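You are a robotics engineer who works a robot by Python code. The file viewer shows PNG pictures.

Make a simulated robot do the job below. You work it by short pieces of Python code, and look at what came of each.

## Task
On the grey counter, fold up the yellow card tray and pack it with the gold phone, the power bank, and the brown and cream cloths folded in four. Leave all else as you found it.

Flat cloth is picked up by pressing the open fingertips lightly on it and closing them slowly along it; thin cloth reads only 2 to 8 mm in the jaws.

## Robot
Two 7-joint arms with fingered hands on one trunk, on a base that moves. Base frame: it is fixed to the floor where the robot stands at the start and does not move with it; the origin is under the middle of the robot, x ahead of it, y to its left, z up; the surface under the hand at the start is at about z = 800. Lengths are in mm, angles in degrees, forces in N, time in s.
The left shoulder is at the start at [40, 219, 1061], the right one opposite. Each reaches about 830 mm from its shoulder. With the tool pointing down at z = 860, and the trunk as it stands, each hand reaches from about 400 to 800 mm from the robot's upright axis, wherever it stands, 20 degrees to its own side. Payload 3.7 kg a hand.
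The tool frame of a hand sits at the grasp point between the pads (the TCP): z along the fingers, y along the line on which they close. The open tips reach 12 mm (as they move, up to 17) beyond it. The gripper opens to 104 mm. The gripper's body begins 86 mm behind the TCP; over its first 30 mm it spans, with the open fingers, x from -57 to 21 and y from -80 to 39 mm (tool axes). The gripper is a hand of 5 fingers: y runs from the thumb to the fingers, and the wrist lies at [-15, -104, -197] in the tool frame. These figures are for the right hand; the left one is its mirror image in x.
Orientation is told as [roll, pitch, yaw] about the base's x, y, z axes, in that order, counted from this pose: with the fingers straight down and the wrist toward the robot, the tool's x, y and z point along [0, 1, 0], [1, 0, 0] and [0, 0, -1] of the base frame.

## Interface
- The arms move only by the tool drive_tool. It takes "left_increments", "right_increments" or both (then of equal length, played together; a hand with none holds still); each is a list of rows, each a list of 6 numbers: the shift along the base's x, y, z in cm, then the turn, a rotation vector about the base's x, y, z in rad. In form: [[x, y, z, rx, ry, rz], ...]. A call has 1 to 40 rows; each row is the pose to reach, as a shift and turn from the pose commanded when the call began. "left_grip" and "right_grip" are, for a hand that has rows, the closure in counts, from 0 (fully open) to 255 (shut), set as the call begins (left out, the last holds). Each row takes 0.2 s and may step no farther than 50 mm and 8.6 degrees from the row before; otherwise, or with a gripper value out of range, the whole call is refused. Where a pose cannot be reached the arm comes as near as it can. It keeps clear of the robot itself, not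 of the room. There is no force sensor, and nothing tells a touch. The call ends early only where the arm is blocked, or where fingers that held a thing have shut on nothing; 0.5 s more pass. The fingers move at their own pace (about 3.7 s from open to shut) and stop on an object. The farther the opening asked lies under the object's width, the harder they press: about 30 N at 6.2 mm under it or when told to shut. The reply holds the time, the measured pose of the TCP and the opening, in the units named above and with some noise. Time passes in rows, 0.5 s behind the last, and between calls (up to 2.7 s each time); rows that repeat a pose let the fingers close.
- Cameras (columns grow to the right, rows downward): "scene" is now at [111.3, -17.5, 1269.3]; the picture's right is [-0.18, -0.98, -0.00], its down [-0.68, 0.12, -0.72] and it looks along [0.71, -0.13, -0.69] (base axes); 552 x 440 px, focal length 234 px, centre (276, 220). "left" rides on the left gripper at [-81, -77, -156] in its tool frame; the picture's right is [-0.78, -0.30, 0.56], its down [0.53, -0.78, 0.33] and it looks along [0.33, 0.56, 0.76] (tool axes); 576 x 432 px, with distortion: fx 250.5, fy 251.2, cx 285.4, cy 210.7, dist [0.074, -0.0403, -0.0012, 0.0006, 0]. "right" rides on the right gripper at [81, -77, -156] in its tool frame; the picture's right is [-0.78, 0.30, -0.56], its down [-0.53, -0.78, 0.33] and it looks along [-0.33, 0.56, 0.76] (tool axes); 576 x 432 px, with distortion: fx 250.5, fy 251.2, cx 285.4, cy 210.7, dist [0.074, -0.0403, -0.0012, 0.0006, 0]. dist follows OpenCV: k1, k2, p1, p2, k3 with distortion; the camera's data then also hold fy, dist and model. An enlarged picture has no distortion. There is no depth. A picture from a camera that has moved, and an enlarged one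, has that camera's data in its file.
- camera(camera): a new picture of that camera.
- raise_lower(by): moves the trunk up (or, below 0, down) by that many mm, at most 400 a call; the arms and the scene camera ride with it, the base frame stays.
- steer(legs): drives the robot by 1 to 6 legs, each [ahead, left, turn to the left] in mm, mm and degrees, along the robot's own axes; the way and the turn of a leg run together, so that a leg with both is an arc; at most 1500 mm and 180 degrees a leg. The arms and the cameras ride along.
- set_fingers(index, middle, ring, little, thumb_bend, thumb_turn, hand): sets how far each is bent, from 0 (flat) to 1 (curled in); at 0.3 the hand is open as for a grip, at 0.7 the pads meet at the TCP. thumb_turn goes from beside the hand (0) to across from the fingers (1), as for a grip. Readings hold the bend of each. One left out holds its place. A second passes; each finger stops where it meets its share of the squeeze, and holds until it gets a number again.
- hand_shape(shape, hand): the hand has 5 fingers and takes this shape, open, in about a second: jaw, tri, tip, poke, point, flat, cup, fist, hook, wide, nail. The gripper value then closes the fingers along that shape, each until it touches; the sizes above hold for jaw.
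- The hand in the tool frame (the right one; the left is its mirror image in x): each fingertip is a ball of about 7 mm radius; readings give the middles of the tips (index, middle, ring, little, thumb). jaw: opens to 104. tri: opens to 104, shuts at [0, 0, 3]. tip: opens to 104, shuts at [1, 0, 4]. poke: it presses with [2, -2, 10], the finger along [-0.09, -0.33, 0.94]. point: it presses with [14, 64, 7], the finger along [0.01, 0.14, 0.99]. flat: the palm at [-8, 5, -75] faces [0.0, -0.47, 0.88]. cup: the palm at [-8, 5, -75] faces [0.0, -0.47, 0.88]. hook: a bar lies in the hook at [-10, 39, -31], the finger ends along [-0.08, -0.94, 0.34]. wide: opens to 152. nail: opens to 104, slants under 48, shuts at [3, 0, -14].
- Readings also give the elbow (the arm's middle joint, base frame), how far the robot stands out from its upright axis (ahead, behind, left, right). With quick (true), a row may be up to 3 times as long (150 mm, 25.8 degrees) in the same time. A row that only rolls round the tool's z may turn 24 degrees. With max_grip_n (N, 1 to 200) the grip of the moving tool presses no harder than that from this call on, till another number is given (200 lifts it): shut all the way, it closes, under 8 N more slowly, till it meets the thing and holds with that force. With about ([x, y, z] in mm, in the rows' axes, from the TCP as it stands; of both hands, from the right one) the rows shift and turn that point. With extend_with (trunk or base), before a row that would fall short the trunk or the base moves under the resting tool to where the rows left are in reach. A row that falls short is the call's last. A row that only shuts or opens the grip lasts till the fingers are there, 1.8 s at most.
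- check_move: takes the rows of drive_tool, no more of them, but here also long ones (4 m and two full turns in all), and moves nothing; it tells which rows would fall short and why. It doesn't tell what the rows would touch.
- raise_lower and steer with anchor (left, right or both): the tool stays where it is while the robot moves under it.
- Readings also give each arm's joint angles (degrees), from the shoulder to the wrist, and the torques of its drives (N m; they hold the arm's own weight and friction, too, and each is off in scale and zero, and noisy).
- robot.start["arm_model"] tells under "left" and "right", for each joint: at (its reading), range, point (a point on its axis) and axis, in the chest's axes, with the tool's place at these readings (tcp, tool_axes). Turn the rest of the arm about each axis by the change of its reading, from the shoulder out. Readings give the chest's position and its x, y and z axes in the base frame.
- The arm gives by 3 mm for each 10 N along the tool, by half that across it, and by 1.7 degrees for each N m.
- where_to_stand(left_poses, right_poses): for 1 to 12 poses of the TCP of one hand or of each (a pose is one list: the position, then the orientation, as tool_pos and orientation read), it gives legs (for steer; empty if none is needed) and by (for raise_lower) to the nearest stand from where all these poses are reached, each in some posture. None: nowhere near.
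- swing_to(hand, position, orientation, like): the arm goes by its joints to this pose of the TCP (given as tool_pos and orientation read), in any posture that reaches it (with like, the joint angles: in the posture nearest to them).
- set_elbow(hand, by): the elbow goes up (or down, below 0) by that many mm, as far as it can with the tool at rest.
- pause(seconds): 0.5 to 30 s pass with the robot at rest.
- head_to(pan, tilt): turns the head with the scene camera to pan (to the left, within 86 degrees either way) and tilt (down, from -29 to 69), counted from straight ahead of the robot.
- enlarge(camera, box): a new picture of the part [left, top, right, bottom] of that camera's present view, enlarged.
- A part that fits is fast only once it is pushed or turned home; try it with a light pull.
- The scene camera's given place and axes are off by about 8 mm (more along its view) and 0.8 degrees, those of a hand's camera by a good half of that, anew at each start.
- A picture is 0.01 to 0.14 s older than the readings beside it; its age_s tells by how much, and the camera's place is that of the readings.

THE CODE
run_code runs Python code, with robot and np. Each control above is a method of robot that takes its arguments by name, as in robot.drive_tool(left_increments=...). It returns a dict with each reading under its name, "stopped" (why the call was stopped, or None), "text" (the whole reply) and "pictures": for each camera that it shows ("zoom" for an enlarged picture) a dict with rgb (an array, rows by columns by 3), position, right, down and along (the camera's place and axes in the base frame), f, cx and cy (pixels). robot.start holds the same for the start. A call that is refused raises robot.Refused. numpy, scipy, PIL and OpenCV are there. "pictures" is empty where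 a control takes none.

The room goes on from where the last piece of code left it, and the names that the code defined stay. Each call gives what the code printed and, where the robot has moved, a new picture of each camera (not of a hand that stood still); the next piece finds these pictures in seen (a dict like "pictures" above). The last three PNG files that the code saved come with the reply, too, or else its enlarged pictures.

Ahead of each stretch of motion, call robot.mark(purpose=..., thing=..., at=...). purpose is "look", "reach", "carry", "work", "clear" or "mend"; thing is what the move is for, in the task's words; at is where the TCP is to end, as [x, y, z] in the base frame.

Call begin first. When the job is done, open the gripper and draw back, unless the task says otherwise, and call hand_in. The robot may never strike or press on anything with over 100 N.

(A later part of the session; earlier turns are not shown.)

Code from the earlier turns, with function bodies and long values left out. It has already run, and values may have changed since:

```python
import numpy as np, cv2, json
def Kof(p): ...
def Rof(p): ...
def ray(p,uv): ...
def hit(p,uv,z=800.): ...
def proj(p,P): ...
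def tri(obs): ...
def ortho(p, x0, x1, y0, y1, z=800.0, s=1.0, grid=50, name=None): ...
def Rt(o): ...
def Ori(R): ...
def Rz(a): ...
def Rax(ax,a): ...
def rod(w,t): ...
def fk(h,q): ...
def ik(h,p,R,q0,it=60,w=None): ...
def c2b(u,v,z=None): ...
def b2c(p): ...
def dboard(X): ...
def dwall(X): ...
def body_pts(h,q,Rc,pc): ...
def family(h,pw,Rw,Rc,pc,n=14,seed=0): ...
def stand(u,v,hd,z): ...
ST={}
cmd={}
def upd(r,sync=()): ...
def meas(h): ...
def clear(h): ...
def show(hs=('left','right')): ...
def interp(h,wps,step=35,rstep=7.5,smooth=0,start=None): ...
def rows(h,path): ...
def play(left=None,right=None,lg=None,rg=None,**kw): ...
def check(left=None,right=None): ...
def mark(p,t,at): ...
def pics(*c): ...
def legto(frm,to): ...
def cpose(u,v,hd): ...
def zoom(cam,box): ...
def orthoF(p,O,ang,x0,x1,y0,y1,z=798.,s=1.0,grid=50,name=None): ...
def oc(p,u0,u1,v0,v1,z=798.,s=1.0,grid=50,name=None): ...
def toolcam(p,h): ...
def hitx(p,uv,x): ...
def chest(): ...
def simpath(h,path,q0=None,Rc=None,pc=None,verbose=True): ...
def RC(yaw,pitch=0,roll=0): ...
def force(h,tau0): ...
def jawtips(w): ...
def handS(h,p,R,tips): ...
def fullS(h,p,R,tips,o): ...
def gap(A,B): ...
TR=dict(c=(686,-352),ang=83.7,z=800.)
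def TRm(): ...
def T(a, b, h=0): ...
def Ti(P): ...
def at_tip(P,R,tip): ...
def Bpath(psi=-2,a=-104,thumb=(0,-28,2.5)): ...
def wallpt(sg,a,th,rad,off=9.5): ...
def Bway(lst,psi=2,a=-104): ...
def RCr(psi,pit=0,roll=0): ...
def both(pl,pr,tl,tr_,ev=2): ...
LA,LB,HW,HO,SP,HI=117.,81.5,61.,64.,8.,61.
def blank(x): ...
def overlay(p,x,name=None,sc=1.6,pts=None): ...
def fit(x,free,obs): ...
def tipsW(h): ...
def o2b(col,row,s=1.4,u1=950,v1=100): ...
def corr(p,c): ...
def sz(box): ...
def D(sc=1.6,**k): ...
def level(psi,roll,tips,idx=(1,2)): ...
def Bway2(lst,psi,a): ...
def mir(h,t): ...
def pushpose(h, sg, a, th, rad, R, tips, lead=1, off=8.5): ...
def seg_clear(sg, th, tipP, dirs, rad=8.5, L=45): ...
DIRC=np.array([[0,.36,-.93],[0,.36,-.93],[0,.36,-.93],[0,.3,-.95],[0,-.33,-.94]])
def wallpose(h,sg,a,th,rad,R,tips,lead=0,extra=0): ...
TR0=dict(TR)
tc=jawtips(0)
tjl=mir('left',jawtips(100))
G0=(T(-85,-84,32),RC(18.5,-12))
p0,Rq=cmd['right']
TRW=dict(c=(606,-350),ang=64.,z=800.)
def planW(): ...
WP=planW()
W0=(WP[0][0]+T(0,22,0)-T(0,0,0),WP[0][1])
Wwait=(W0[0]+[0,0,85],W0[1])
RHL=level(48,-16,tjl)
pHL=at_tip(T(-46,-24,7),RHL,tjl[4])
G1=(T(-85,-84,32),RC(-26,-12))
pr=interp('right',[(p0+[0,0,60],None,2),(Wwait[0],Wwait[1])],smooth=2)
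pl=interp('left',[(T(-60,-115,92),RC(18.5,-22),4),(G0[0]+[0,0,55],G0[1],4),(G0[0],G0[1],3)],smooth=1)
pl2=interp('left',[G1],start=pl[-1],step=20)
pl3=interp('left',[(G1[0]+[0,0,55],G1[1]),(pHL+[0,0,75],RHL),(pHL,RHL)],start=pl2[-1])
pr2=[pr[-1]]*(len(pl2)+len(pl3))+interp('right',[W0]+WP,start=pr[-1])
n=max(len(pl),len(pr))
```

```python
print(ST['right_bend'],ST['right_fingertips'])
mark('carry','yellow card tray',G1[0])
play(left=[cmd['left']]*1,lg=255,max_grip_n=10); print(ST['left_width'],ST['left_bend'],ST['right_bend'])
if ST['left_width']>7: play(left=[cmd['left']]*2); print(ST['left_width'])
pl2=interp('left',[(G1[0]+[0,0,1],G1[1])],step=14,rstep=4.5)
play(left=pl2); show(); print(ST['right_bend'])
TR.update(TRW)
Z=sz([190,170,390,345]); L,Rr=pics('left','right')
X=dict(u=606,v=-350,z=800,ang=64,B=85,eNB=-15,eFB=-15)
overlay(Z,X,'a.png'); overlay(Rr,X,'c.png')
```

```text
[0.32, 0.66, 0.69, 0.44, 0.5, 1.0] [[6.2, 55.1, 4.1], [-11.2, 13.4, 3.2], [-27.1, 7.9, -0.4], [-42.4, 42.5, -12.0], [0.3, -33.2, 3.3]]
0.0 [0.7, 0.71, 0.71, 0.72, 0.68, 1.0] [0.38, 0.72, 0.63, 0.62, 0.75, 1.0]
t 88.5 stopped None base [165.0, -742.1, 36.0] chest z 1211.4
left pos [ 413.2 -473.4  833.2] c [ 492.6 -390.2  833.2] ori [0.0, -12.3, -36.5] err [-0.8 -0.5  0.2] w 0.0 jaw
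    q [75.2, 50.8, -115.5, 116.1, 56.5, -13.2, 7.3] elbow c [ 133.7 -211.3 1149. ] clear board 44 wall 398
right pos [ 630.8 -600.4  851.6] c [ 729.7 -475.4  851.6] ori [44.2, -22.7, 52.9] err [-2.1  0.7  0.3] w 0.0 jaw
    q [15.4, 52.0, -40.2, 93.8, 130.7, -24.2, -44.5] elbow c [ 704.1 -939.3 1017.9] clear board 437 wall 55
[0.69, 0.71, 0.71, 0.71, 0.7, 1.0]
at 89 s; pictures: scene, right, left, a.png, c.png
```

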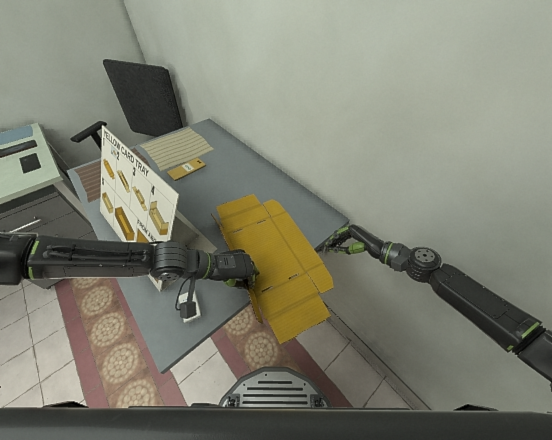

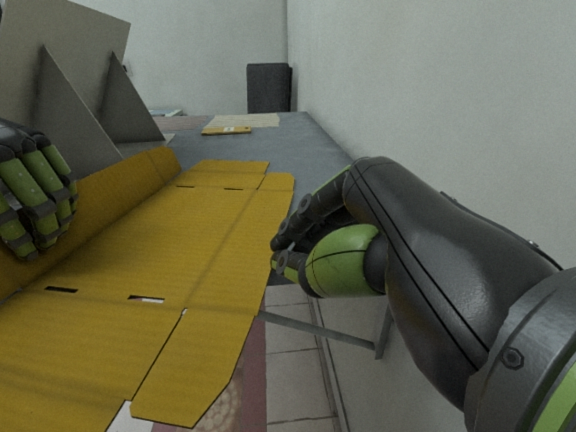

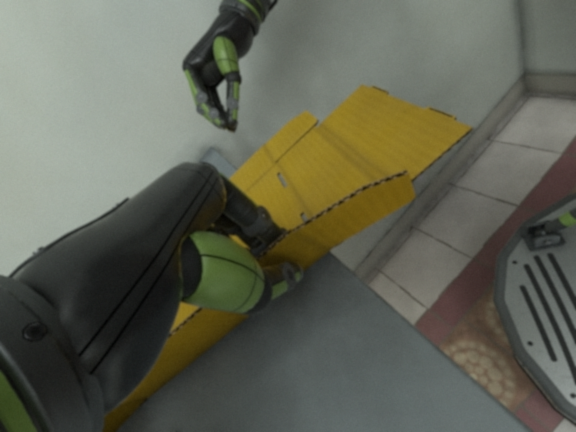

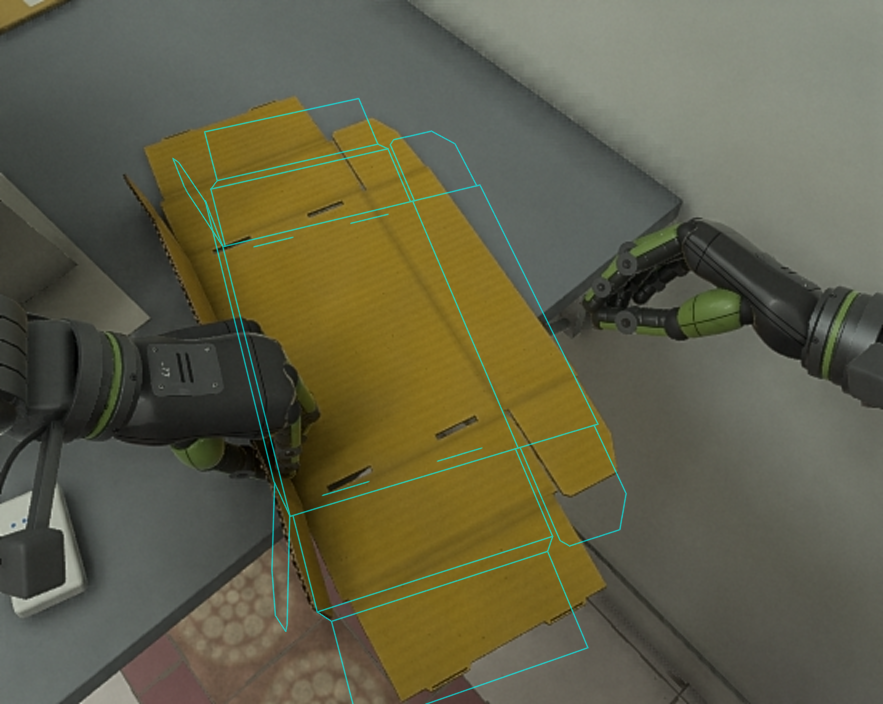

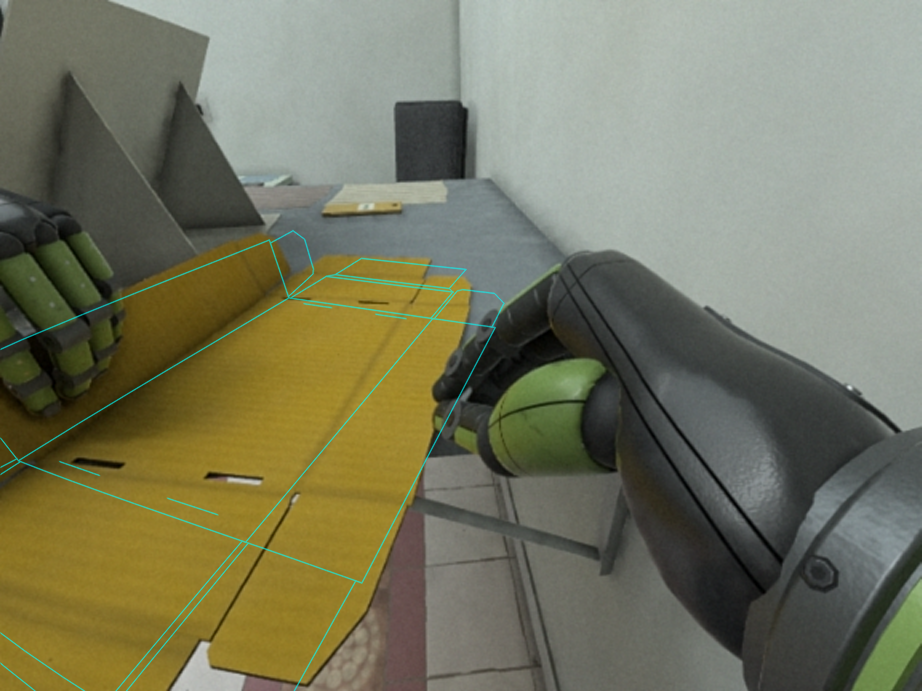

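```python
X4=fit(dict(X,ang=74),['u','v','z','ang','roll','B','N'],[
 (Z,D(sFB=(232,244),sFW=(325,208),sNB=(349,478),sNW=(456,427),cNW=(508,410),cFW=(366,190),iNB=(401,699),iNW=(606,588),iFB=(145,148),iFW=(297,96))),
 (Rr,D(sNB=(99,463),sNW=(234,478),cNW=(295,496),sFW=(373,302),wFB=(240,234)))])
for k in('cNB','cNW','cFB','cFW','wNW','wFW','iNB'): print(k,b2c(blank(X4)[0][k]))
print('edge',b2c(hit(Rr,[(430/1.6,456/1.6)],797)),b2c(hit(Z,[(545/1.6,316/1.6),(680/1.6,200/1.6),(270/1.6,537/1.6),(65/1.6,700/1.6)],797)))
overlay(Z,X4,'a.png')
```

```text
{'u': 599.9, 'v': -332.2, 'z': 800.0, 'ang': 73.4, 'roll': 0.7, 'B': 84.3, 'N': 0.6} res [2.5 2.8 2.2 1.6 0.9 1.  1.4 0.6 2.7 1.6 2.2 1.7 0.2 3.4 2.4]
cNB [ 488.4 -421.   801. ]
cNW [ 644.6 -467.6  799. ]
cFB [ 555.2 -196.8  801. ]
cFW [ 711.4 -243.4  799. ]
wNW [ 703.  -485.   798.3]
wFW [ 769.9 -260.8  798.3]
iNB [ 459.  -551.1  802.3]
edge [[ 716.5 -449.8  797. ]] [[ 726.1 -432.6  797. ]
 [ 899.  -435.2  797. ]
 [ 463.6 -420.8  797. ]
 [ 314.7 -413.2  797. ]]
at 89 s; pictures: a.png
```

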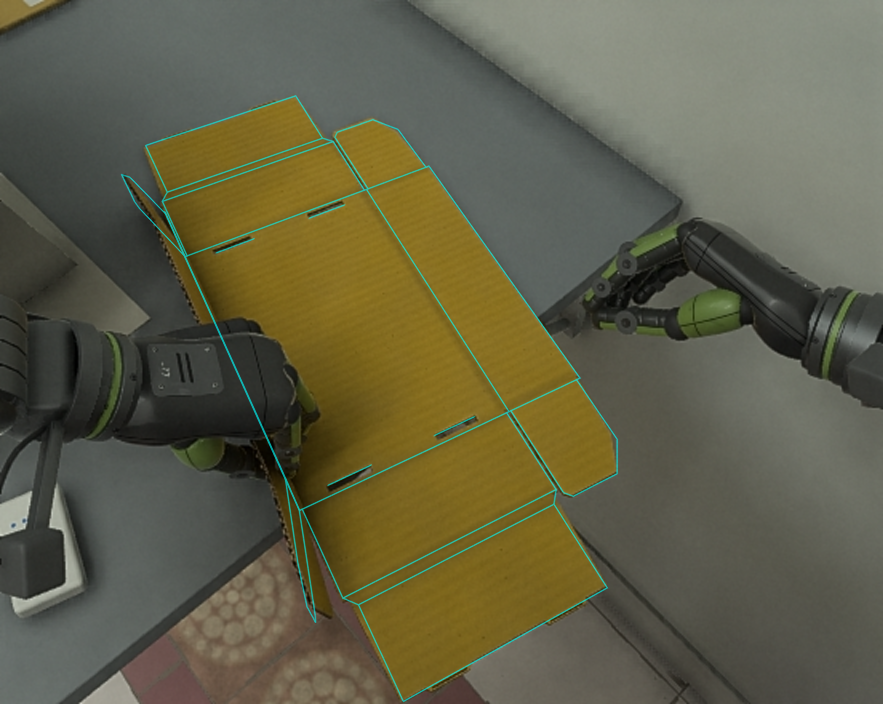

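```python
TR.update(c=(600,-332.2),ang=73.4)
def planW():
    A=TR['ang']; WP=[]
    for th,a_,rad,dps,pit,roll in [(0,-90,58,11,-30,40),(10,-90,56,11,-30,40),(22,-90,54,11,-29,38),(36,-88,53,12,-27,35),(50,-80,52,14,-25,32),(62,-55,52,17,-22,29),(76,-32,51,20,-20,27),(92,-16,51,22,-18,25),(110,-8,51,23,-17,24),(126,-8,51,23,-16,23),(137,-8,51,23,-15,22),(144,-8,51,23,-15,22)]:
        R=RCr(A+dps,pit,roll); WP.append((wallpose('right',1,a_,th,rad,R,tc),R))
    return WP
WP=planW()
for p,R in WP[:7]+WP[-1:]: print(Ti(tc@R.T+p).round(0).tolist(), b2c(tc@R.T+p)[:,1].max().round())
W0=(WP[0][0]+T(0,20,0)-T(0,0,0),WP[0][1])
RHL=level(56,-16,tjl); pHL=at_tip(T(-56,-24,7),RHL,tjl[4]); print('holder',Ti(tjl@RHL.T+pHL).round(0).tolist(),b2c(tjl@RHL.T+pHL)[4])
p0,Rq=cmd['left']
pl=interp('left',[(p0,Rq,2),(p0+[0,0,58],Rq,3),(pHL+[0,0,78],RHL),(pHL+[0,0,8],RHL,3),(pHL+[0,0,-7],RHL,3)],smooth=1)
pr=interp('right',[(cmd['right'][0],None,len(pl)-8),(W0[0]+[0,0,45],W0[1],4),(W0[0],W0[1],4)],smooth=1)
pr2=interp('right',[(p,R,2) for p,R in WP],start=pr[-1])
both(pl,pr+pr2,jawtips(100)*[-1,1,1]*[-1,1,1],tc); print(len(pl),len(pr))
```

```text
[[-90.0, 140.0, -30.0], [-87.0, 152.0, -41.0], [-86.0, 167.0, -48.0], [-86.0, 186.0, -49.0], [-103.0, 142.0, -38.0]] -458.0
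[[-90.0, 141.0, -14.0], [-87.0, 153.0, -25.0], [-86.0, 168.0, -33.0], [-86.0, 187.0, -34.0], [-103.0, 143.0, -23.0]] -459.0
[[-90.0, 138.0, 4.0], [-87.0, 150.0, -7.0], [-85.0, 166.0, -14.0], [-86.0, 185.0, -14.0], [-103.0, 141.0, -5.0]] -458.0
[[-88.0, 132.0, 20.0], [-85.0, 145.0, 9.0], [-83.0, 161.0, 3.0], [-82.0, 180.0, 4.0], [-101.0, 136.0, 11.0]] -454.0
[[-80.0, 123.0, 32.0], [-76.0, 137.0, 22.0], [-73.0, 153.0, 17.0], [-72.0, 172.0, 19.0], [-93.0, 129.0, 24.0]] -444.0
[[-55.0, 114.0, 40.0], [-51.0, 128.0, 32.0], [-46.0, 144.0, 27.0], [-43.0, 162.0, 30.0], [-68.0, 121.0, 33.0]] -417.0
[[-32.0, 102.0, 46.0], [-27.0, 116.0, 38.0], [-21.0, 132.0, 34.0], [-17.0, 150.0, 38.0], [-44.0, 110.0, 39.0]] -390.0
[[-8.0, 46.0, 36.0], [-2.0, 60.0, 29.0], [5.0, 75.0, 27.0], [11.0, 93.0, 32.0], [-20.0, 55.0, 31.0]] -348.0
holder [[52.0, 15.0, 13.0], [57.0, -1.0, 8.0], [63.0, -17.0, 7.0], [65.0, -36.0, 21.0], [-56.0, -24.0, 7.0]] [ 561. -379.  807.]
left end q [ 47.1  29.9 -81.5 104.1  10.7 -69.6  97.3] elbow c [ 205.1 -271.4 1020. ] min board 42 wall 300 err 0.1
right end q [ 52.2  36.4 -77.1  86.2  91.7 -27.3 -10.8] elbow c [ 752.2 -786.9 1052.2] min board 288 wall 50 err 0.1
min hand gap (28, 8, 8) at row 45 of 46
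22 22
at 89 s; pictures: none, as the robot has not moved
```

```python
mark('reach','yellow card tray',pHL)
play(pl,pr,lg=0,rg=255,max_grip_n=200); show(); print(Ti(tipsW('left')),Ti(tipsW('right')))
Z=sz([190,170,390,345]); L,Rr=pics('left','right')
X=dict(X4,roll=0)
overlay(Z,X,'a.png'); overlay(Rr,X,'c.png')
```

```text
t 95.8 stopped None base [164.9, -742.1, 36.0] chest z 1210.5
left pos [ 522.4 -433.   813.9] c [ 592.6 -330.5  813.9] ori [-16.2, -3.1, 46.3] err [ 0.4 -0.4  8.8] w 95.5 jaw
    q [47.8, 30.3, -81.3, 105.7, 11.0, -70.7, 97.5] elbow c [ 205.5 -269.1 1022.9] clear board 77 wall 303
right pos [ 631.3 -597.4  767. ] c [ 729.6 -472.4  767. ] ori [44.3, -22.7, 53.6] err [-1.1  0.1  0.7] w 0.0 jaw
    q [12.8, 39.4, -35.9, 75.5, 133.5, -33.9, -60.6] elbow c [ 668.8 -903.1  968. ] clear board 465 wall 53
[[ 51.7  15.4  14.9]
 [ 60.    0.7  10.2]
 [ 64.1 -16.4   9. ]
 [ 67.4 -36.1  22.9]
 [-57.2 -24.3   9.7]] [[-90.2 157.1 -29.7]
 [-91.7 170.7 -41.7]
 [-89.6 185.8 -50.2]
 [-89.7 204.7 -50.5]
 [-98.3 161.4 -35.1]]
at 96 s; pictures: scene, right, left, a.png, c.png
```

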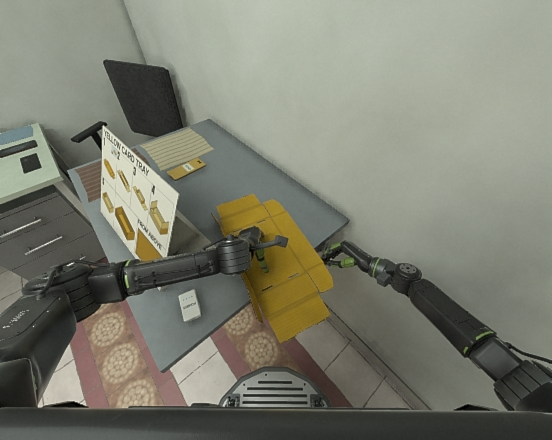

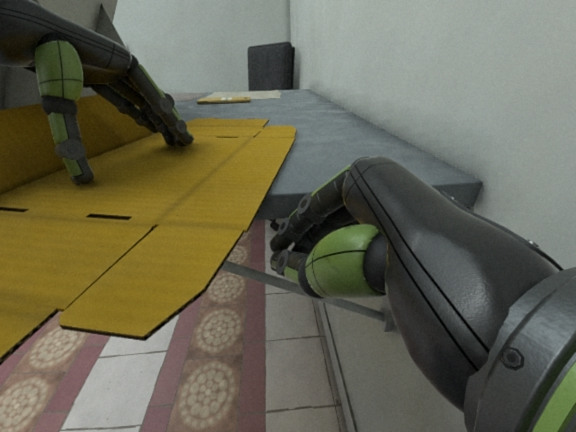

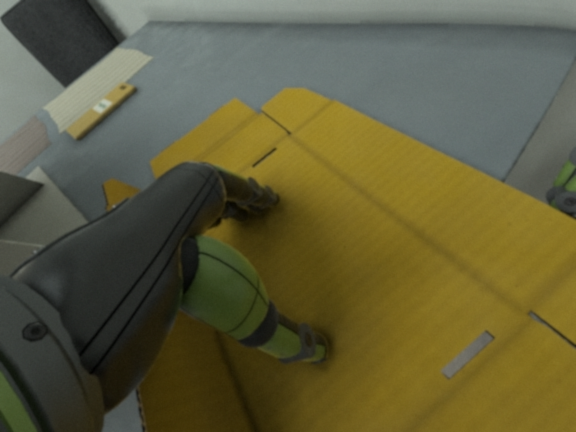

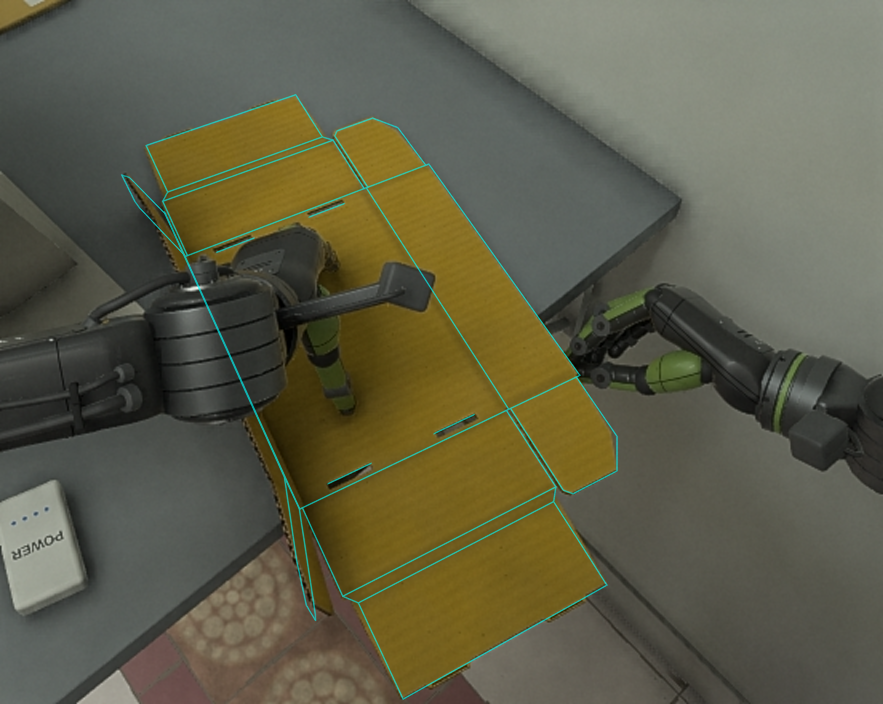

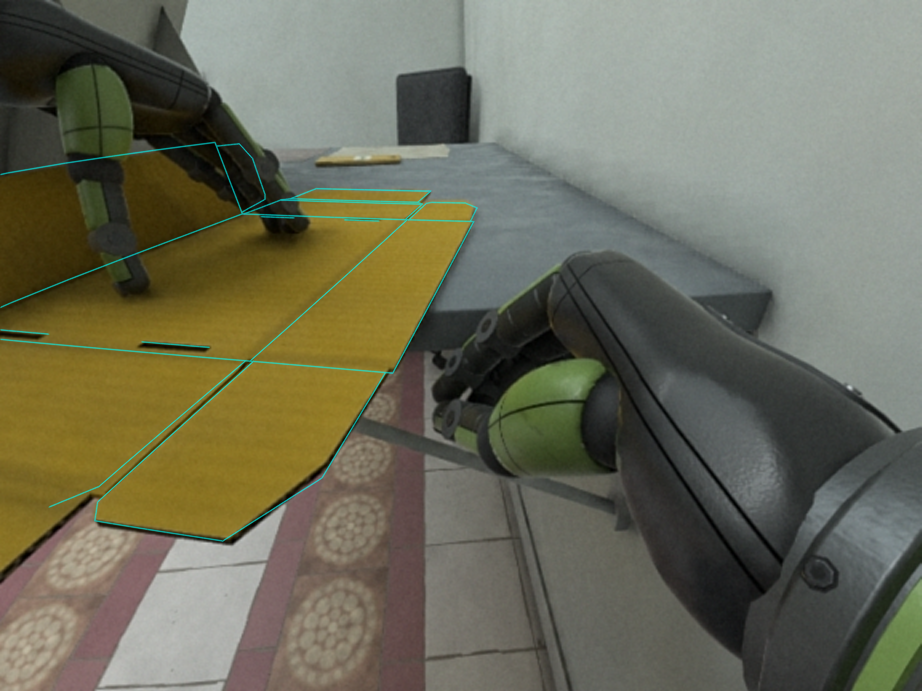

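```python
mark('work','yellow card tray',WP[6][0])
play(right=interp('right',[(p,R,2) for p,R in WP[:7]])); show(); 
Z=sz([190,170,390,345]); L,Rr=pics('left','right')
X=dict(X4,roll=0,W=76)
overlay(Z,X,'a.png'); overlay(Rr,X,'c.png')
```

```text
t 99.6 stopped None base [164.9, -742.1, 36.0] chest z 1211.0
left pos [ 522.4 -432.8  814. ] c [ 592.5 -330.4  814. ] ori [-16.1, -3.2, 46.4] err [ 0.4 -0.2  8.9] w 95.0 jaw
    q [47.8, 30.3, -81.3, 105.8, 10.9, -70.9, 97.5] elbow c [ 204.4 -269.4 1023. ] clear board 77 wall 302
right pos [ 610.9 -521.   844.3] c [ 695.6 -400.9  844.3] ori [28.3, -17.5, 73.7] err [ 0.4 -1.6  0.3] w 0.0 jaw
    q [44.9, 44.8, -68.2, 87.6, 108.6, -27.1, -26.4] elbow c [ 752.1 -841.9 1048. ] clear board 352 wall 65
at 100 s; pictures: scene, right, a.png, c.png
```

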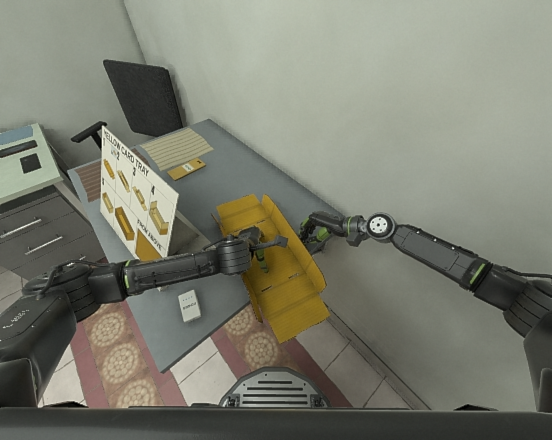

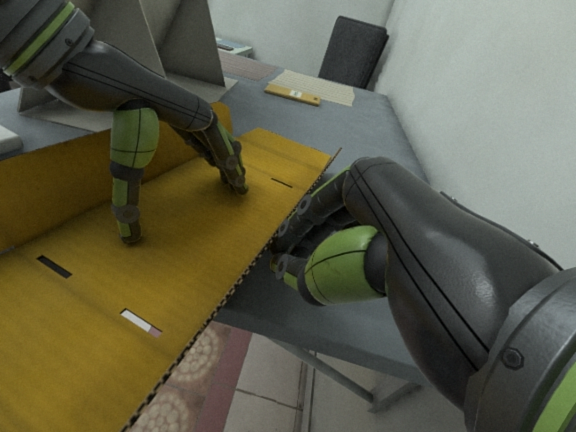

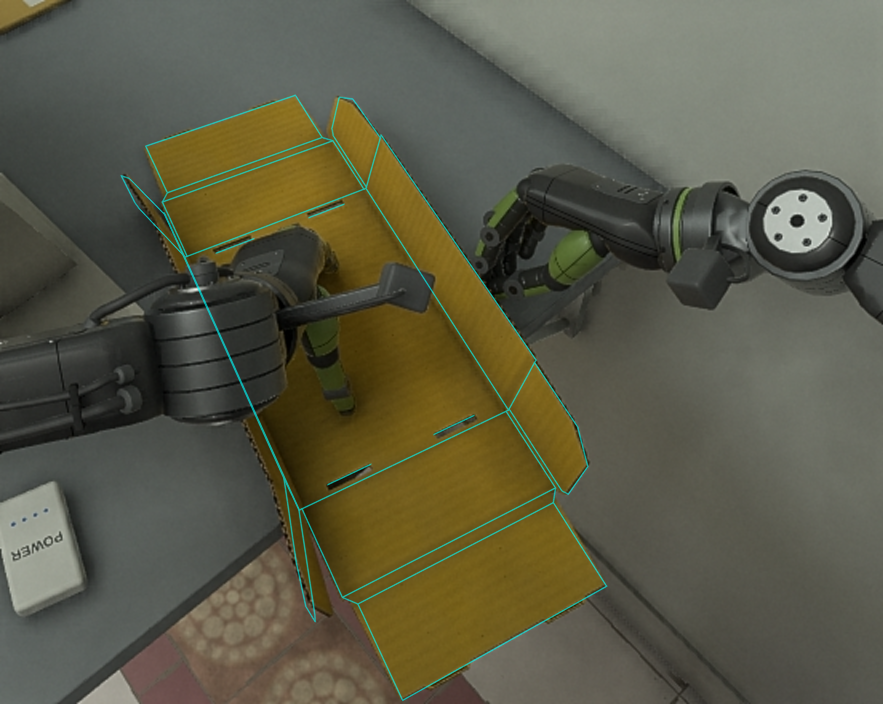

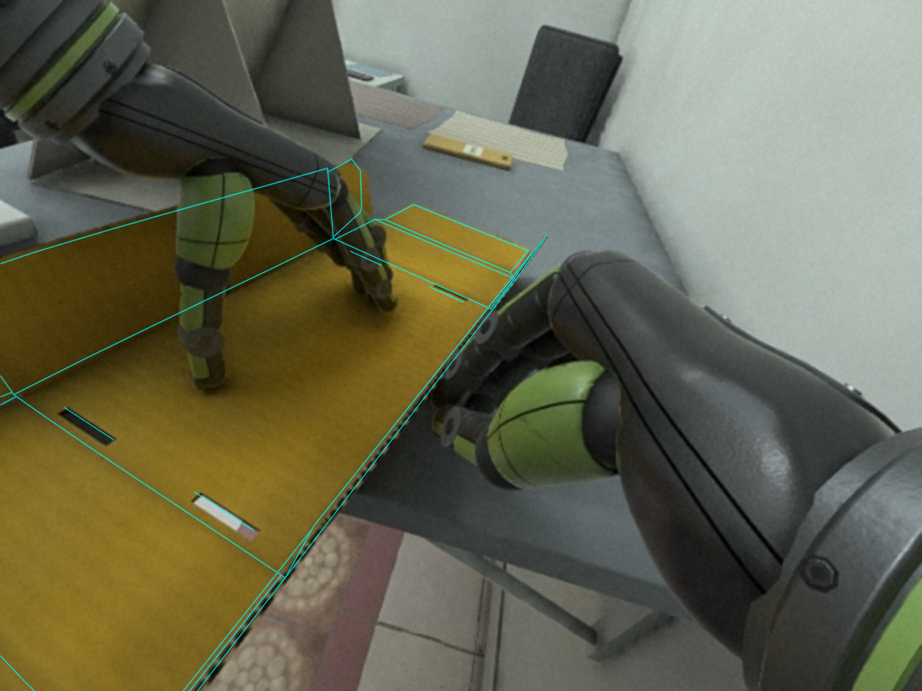

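```python
R=WP[-1][1]; Wend=(wallpose('right',1,-8,149,51,R,tc),R)
mark('work','yellow card tray',Wend[0])
play(right=interp('right',[(p,R,2) for p,R in WP[7:]]+[(Wend[0],Wend[1],1)])); show(); 
Z=sz([190,170,390,345]); L,Rr=pics('left','right')
X=dict(X4,roll=0,W=146)
overlay(Z,X,'a.png'); overlay(Rr,X,'c.png')
```

```text
t 102.8 stopped None base [165.0, -742.2, 36.0] chest z 1211.0
left pos [ 522.8 -434.7  814.4] c [ 593.3 -332.1  814.4] ori [-16.1, -3.1, 45.9] err [ 0.8 -2.1  9.3] w 94.1 jaw
    q [47.9, 30.4, -81.3, 105.9, 11.2, -70.6, 97.2] elbow c [ 205.2 -268.  1023. ] clear board 77 wall 302
right pos [ 574.6 -471.6  838.1] c [ 650.9 -359.   838.1] ori [22.5, -14.3, 80.0] err [ 5.7 -1.2  6.8] w 0.0 jaw
    q [54.2, 36.8, -79.5, 86.7, 92.2, -25.8, -9.7] elbow c [ 756.8 -785.2 1059. ] clear board 287 wall 91
at 103 s; pictures: scene, right, a.png, c.png
```

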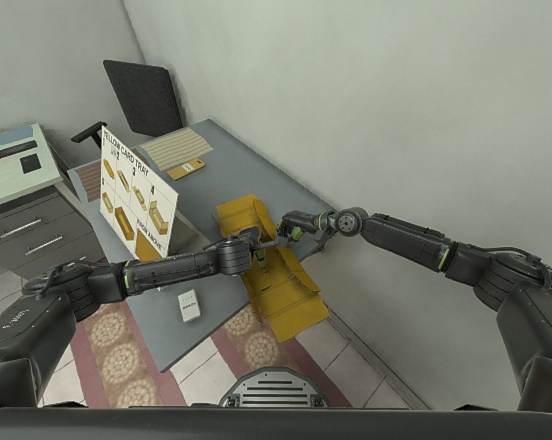

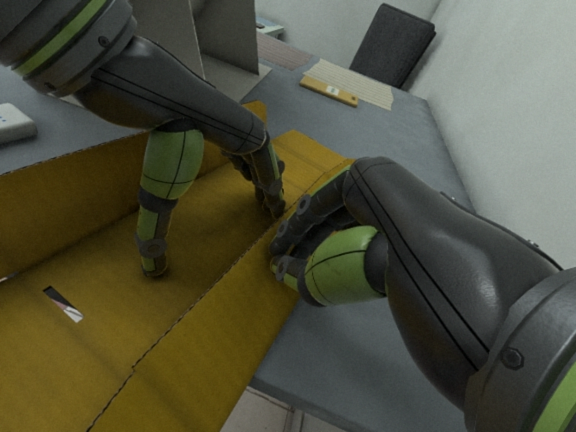

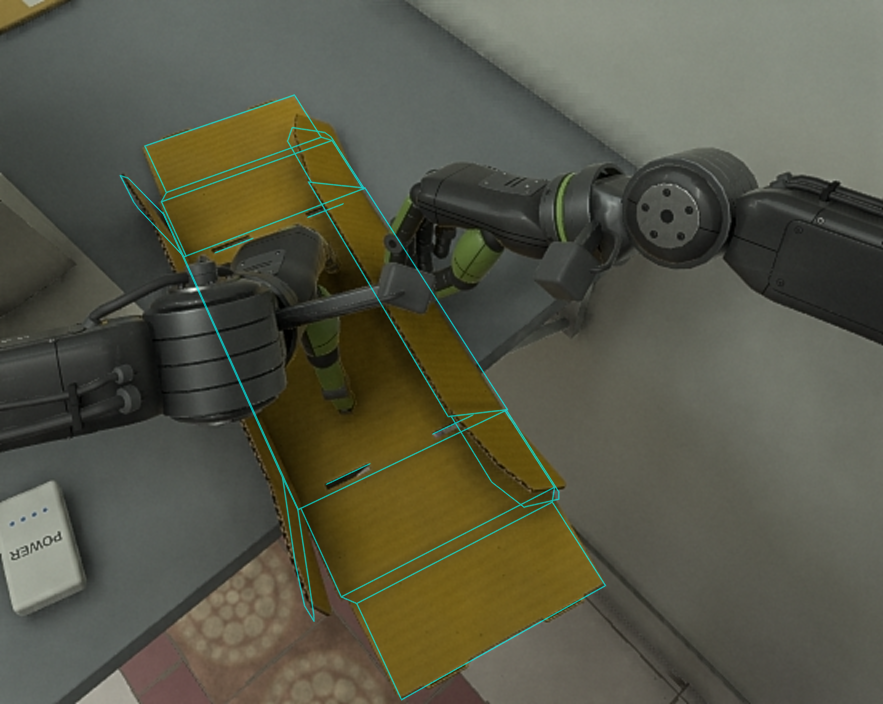

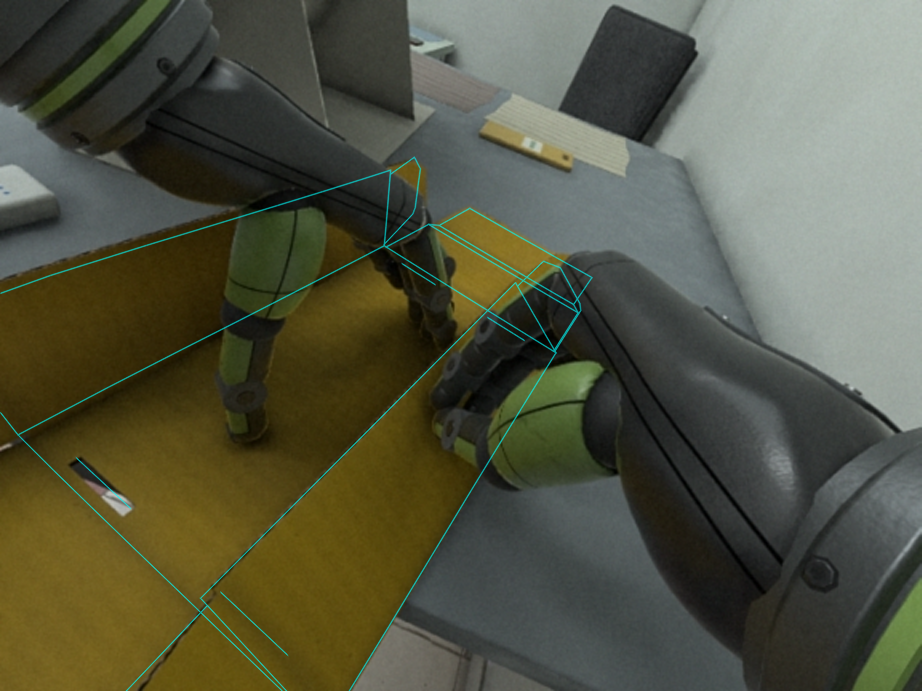

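```python
mark('clear','yellow card tray',T(-45,135,85))
pr=interp('right',[(WP[9][0],WP[9][1],1),(WP[8][0],WP[8][1],1),(WP[7][0],WP[7][1],1),(WP[6][0]+T(0,4,6)-T(0,0,0),WP[6][1],1),(T(-50,138,85),RCr(97,-24,18),3)])
play(right=pr); show(); 
Z=sz([190,170,390,345]); L,Rr=pics('left','right')
X=dict(X4,roll=0,W=80,eNW=-10,eFW=-10,eNB=-8,eFB=-8)
overlay(Z,X,'a.png'); overlay(Rr,X,'c.png')
```

```text
t 106.0 stopped None base [165.0, -742.1, 36.0] chest z 1210.9
left pos [ 522.3 -434.7  814.3] c [ 592.8 -332.2  814.3] ori [-16.2, -3.0, 45.8] err [ 0.3 -2.1  9.2] w 94.0 jaw
    q [47.9, 30.4, -81.3, 105.8, 11.3, -70.4, 97.1] elbow c [ 204.4 -268.2 1024. ] clear board 76 wall 303
right pos [ 628.3 -542.6  884.9] c [ 716.7 -419.   884.9] ori [19.5, -22.9, 78.8] err [-1.2  0.8 -0.1] w 0.0 jaw
    q [46.5, 51.7, -67.1, 95.3, 107.3, -25.4, -30.3] elbow c [ 761.4 -871.9 1072.1] clear board 359 wall 57
at 106 s; pictures: scene, right, a.png, c.png
```

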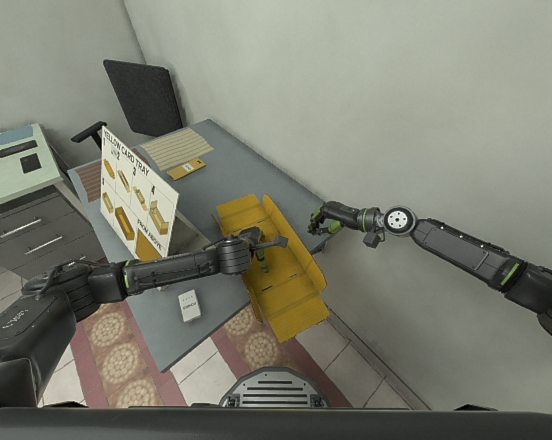

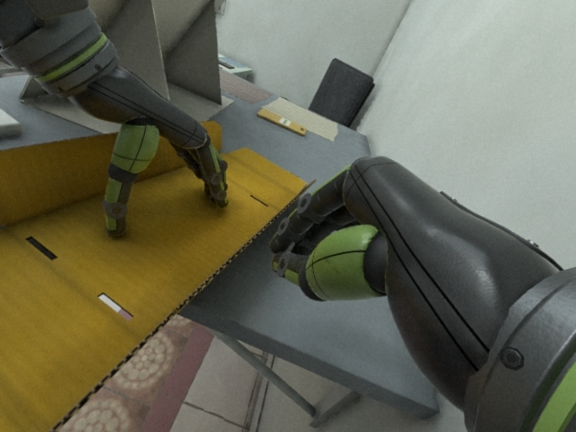

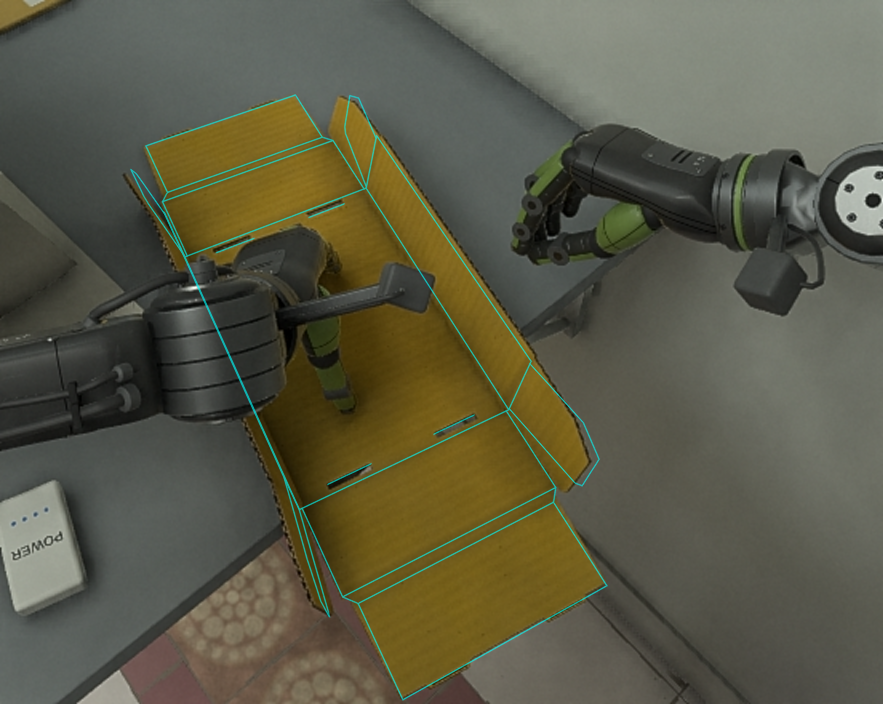

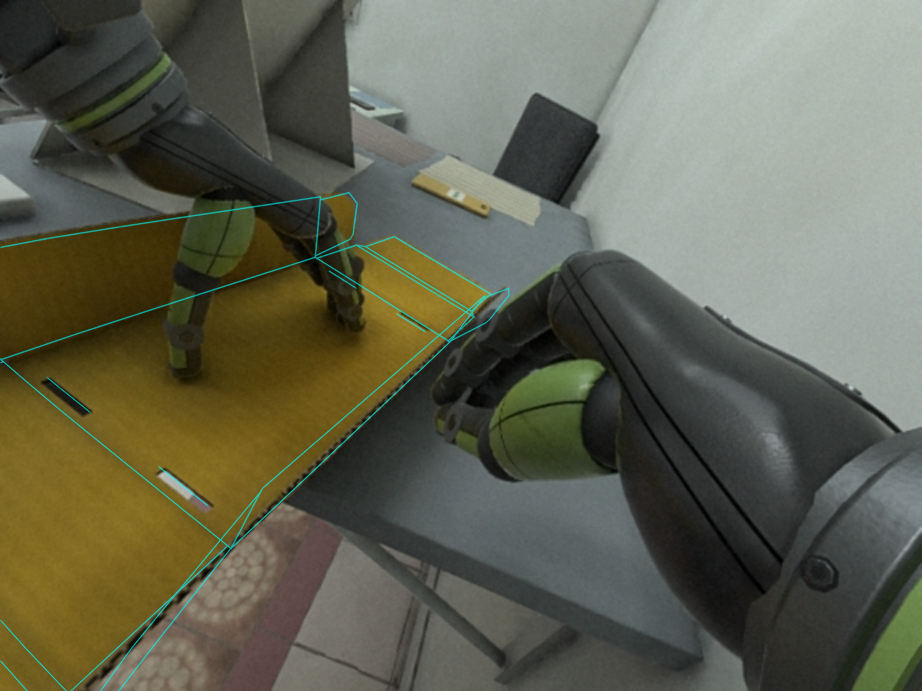

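```python
def V(a,b,h): return T(a,b,h)-T(0,0,0)
def earpt(s,e,wall,rad=52,rw=34,off=9,end=-1):
    sb=1 if s=='W' else -1; t=np.radians(wall); e=np.radians(e)
    w=np.array([0,sb*np.cos(t),np.sin(t)]); n=np.array([0,-sb*np.sin(t),np.cos(t)]); A=np.array([end,0,0.])
    d=A*np.cos(e)+n*np.sin(e); o=A*np.sin(e)-n*np.cos(e)
    return T(*(np.array([end*LA,sb*LB,0])+rw*w+rad*d+off*o))
THR=np.array([0,-28,2.5])
def earpath(s,wall,emax=135):
    A=TR['ang']; R=RCr(A+10,-38,10) if s=='W' else RCr(A-2,-38,-14)
    P=[(at_tip(earpt(s,0,wall,off=22)+[0,0,50],R,THR),R),(at_tip(earpt(s,0,wall,off=20),R,THR),R)]
    for e in (8,30,52,74,96,116,emax): P.append((at_tip(earpt(s,e,wall+(4 if e<80 else -3),rw=32),R,THR),R))
    return P
TRa=dict(TR); TRb=dict(c=(655,-335),ang=90.,z=800.)
def leftpush():
    R=level(TR['ang']+1,-14,tjl); return at_tip(T(-52,73,13),R,tjl[4]),R
a0=leftpush(); print(Ti(tjl@a0[1].T+a0[0]).round(0).tolist())
TR.update(TRb); a1=leftpush()
RHL=level(47,-8,tjl); pHL=at_tip(T(8,-42,7),RHL,tjl[4]); print('holder',Ti(tjl@RHL.T+pHL).round(0).tolist())
EW=earpath('W',77); EB=earpath('B',83)
TR.update(TRa)
p0,Rq=cmd['left']
pl=interp('left',[(p0+[0,0,14],Rq,2),(a0[0]+V(0,-8,0),a0[1],4)],smooth=1)
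pl+=interp('left',[(a1[0],a1[1],7)],start=pl[-1])
pl+=interp('left',[(pHL+[0,0,10],RHL),(pHL+[0,0,-5],RHL,3)],start=pl[-1])
pr=interp('right',[(EW[0][0]+c2b(12,-35,30),EW[0][1],8)])
pr+=interp('right',[(pr[-1][0],None,len(pl)-len(pr)-3),(EW[0][0],EW[0][1],3)],start=pr[-1])
pr2=interp('right',[(p,R,2) for p,R in EW[1:]]+EW[4:6][::-1]+[(EW[4][0]+[0,0,45],EW[4][1])]+[(p,R,2) for p,R in EB],start=pr[-1])
both(pl,pr,jawtips(100),jawtips(30)); both(pl,pr+pr2,jawtips(100),jawtips(40)); check(pl,pr+pr2)
```

```text
[[63.0, 76.0, 18.0], [63.0, 60.0, 13.0], [63.0, 43.0, 13.0], [59.0, 24.0, 28.0], [-52.0, 73.0, 13.0]]
holder [[88.0, 41.0, 10.0], [100.0, 28.0, 7.0], [112.0, 17.0, 9.0], [121.0, 2.0, 25.0], [8.0, -42.0, 7.0]]
left end q [ 54.8  21.2 -79.8  84.3  23.3 -62.   76. ] elbow c [ 262.9 -274.9 1040.2] min board 30 wall 106 err 0.0
right end q [ 21.   56.9 -39.2  94.5 135.8 -31.2 -74.6] elbow c [ 721.9 -944.1 1045.7] min board 374 wall 7 err 0.0
min hand gap (56, 8, 12) at row 10 of 22
left end q [ 54.8  21.2 -79.8  84.3  23.3 -62.   76. ] elbow c [ 262.9 -274.9 1040.2] min board 30 wall 106 err 0.0
right end q [  52.6   42.4 -102.7  115.4  138.    44.2  -91.9] elbow c [ 757.2 -821.2 1058.5] min board 270 wall 7 err 0.0
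min hand gap (13, 8, 7) at row 63 of 64
left every row is in reach
left fingertips at the last pose, as now bent (base frame): [[638.0, -370.0, 806.0], [630.0, -355.0, 802.0], [620.0, -341.0, 804.0], [607.0, -329.0, 821.0], [542.0, -434.0, 804.0]]
right every row is in reach
right fingertips at the last pose, as now bent (base frame): [[518.0, -495.0, 858.0], [534.0, -502.0, 859.0], [549.0, -508.0, 867.0], [559.0, -515.0, 881.0], [523.0, -507.0, 854.0]]
at 109 s; pictures: scene
```

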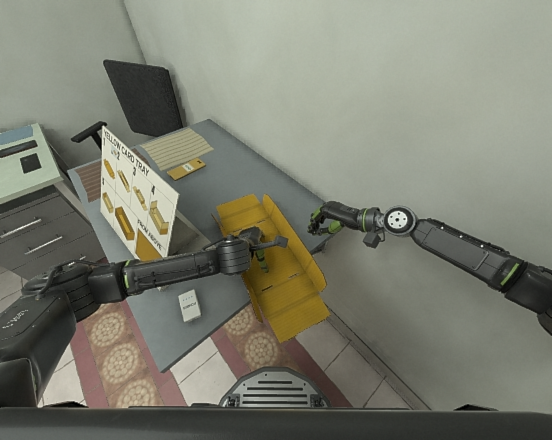

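```python
def earpath(s,wall,emax=135):
    A=TR['ang']; R=RCr(A+1,-38,9) if s=='W' else RCr(A-2,-38,-12)
    P=[(at_tip(earpt(s,0,wall,off=22)+[0,0,50],R,THR),R),(at_tip(earpt(s,0,wall,off=20),R,THR),R)]
    for e in (8,30,52,74,96,116,emax): P.append((at_tip(earpt(s,e,wall+(4 if e<80 else -3),rw=32),R,THR),R))
    return P
TR.update(TRb); EW=earpath('W',77); pHL=at_tip(T(4,-44,7),RHL,tjl[4]); TR.update(TRa)
pl=interp('left',[(p0+[0,0,14],Rq,2),(a0[0]+V(0,-8,0),a0[1],4)],smooth=1)
pl+=interp('left',[(a1[0],a1[1],7)],start=pl[-1])
pl+=interp('left',[(pHL+[0,0,10],RHL),(pHL+[0,0,-5],RHL,3)],start=pl[-1])
pr=interp('right',[(EW[0][0]+c2b(8,-30,25),EW[0][1],8)])
pr+=interp('right',[(pr[-1][0],None,len(pl)-len(pr)-3),(EW[0][0],EW[0][1],3)],start=pr[-1])
both(pl,pr,jawtips(100),jawtips(30))
mark('carry','yellow card tray',pHL)
play(pl,pr,rg=157); show(); TR.update(TRb)
Z=sz([190,170,390,345]); L,Rr=pics('left','right')
X=dict(u=655,v=-335,z=800,ang=90,B=83,W=77,eNB=-5,eFB=-5)
overlay(Z,X,'a.png'); overlay(Rr,X,'c.png'); overlay(L,X,'b.png')
```

```text
left end q [ 54.6  21.4 -80.   85.2  22.9 -62.6  76.6] elbow c [ 261.7 -275.  1039.4] min board 33 wall 106 err 0.0
right end q [ 16.5  58.9 -38.5 101.5 130.6 -17.4 -68.6] elbow c [ 715.8 -960.1 1049.2] min board 373 wall 41 err 0.0
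min hand gap (54, 8, 12) at row 10 of 22
t 113.6 stopped None base [164.9, -742.1, 36.0] chest z 1210.6
left pos [ 587.2 -402.8  813.1] c [ 650.8 -289.   813.1] ori [-7.8, -2.4, 36.8] err [ 0.5 -0.9  7.1] w 95.2 jaw
    q [59.4, 22.5, -86.4, 87.3, 24.1, -62.2, 82.2] elbow c [ 266.2 -262.8 1058.9] clear board 32 wall 239
right pos [ 666.  -615.2  896.8] c [ 767.  -483.5  896.8] ori [11.5, -37.5, 73.3] err [-1.3  0.1 -0.4] w 38.9 jaw
    q [16.1, 59.3, -38.4, 102.5, 129.9, -16.6, -67.7] elbow c [ 717.  -960.4 1050.1] clear board 436 wall 52
at 114 s; pictures: scene, right, left, a.png, c.png, b.png
```

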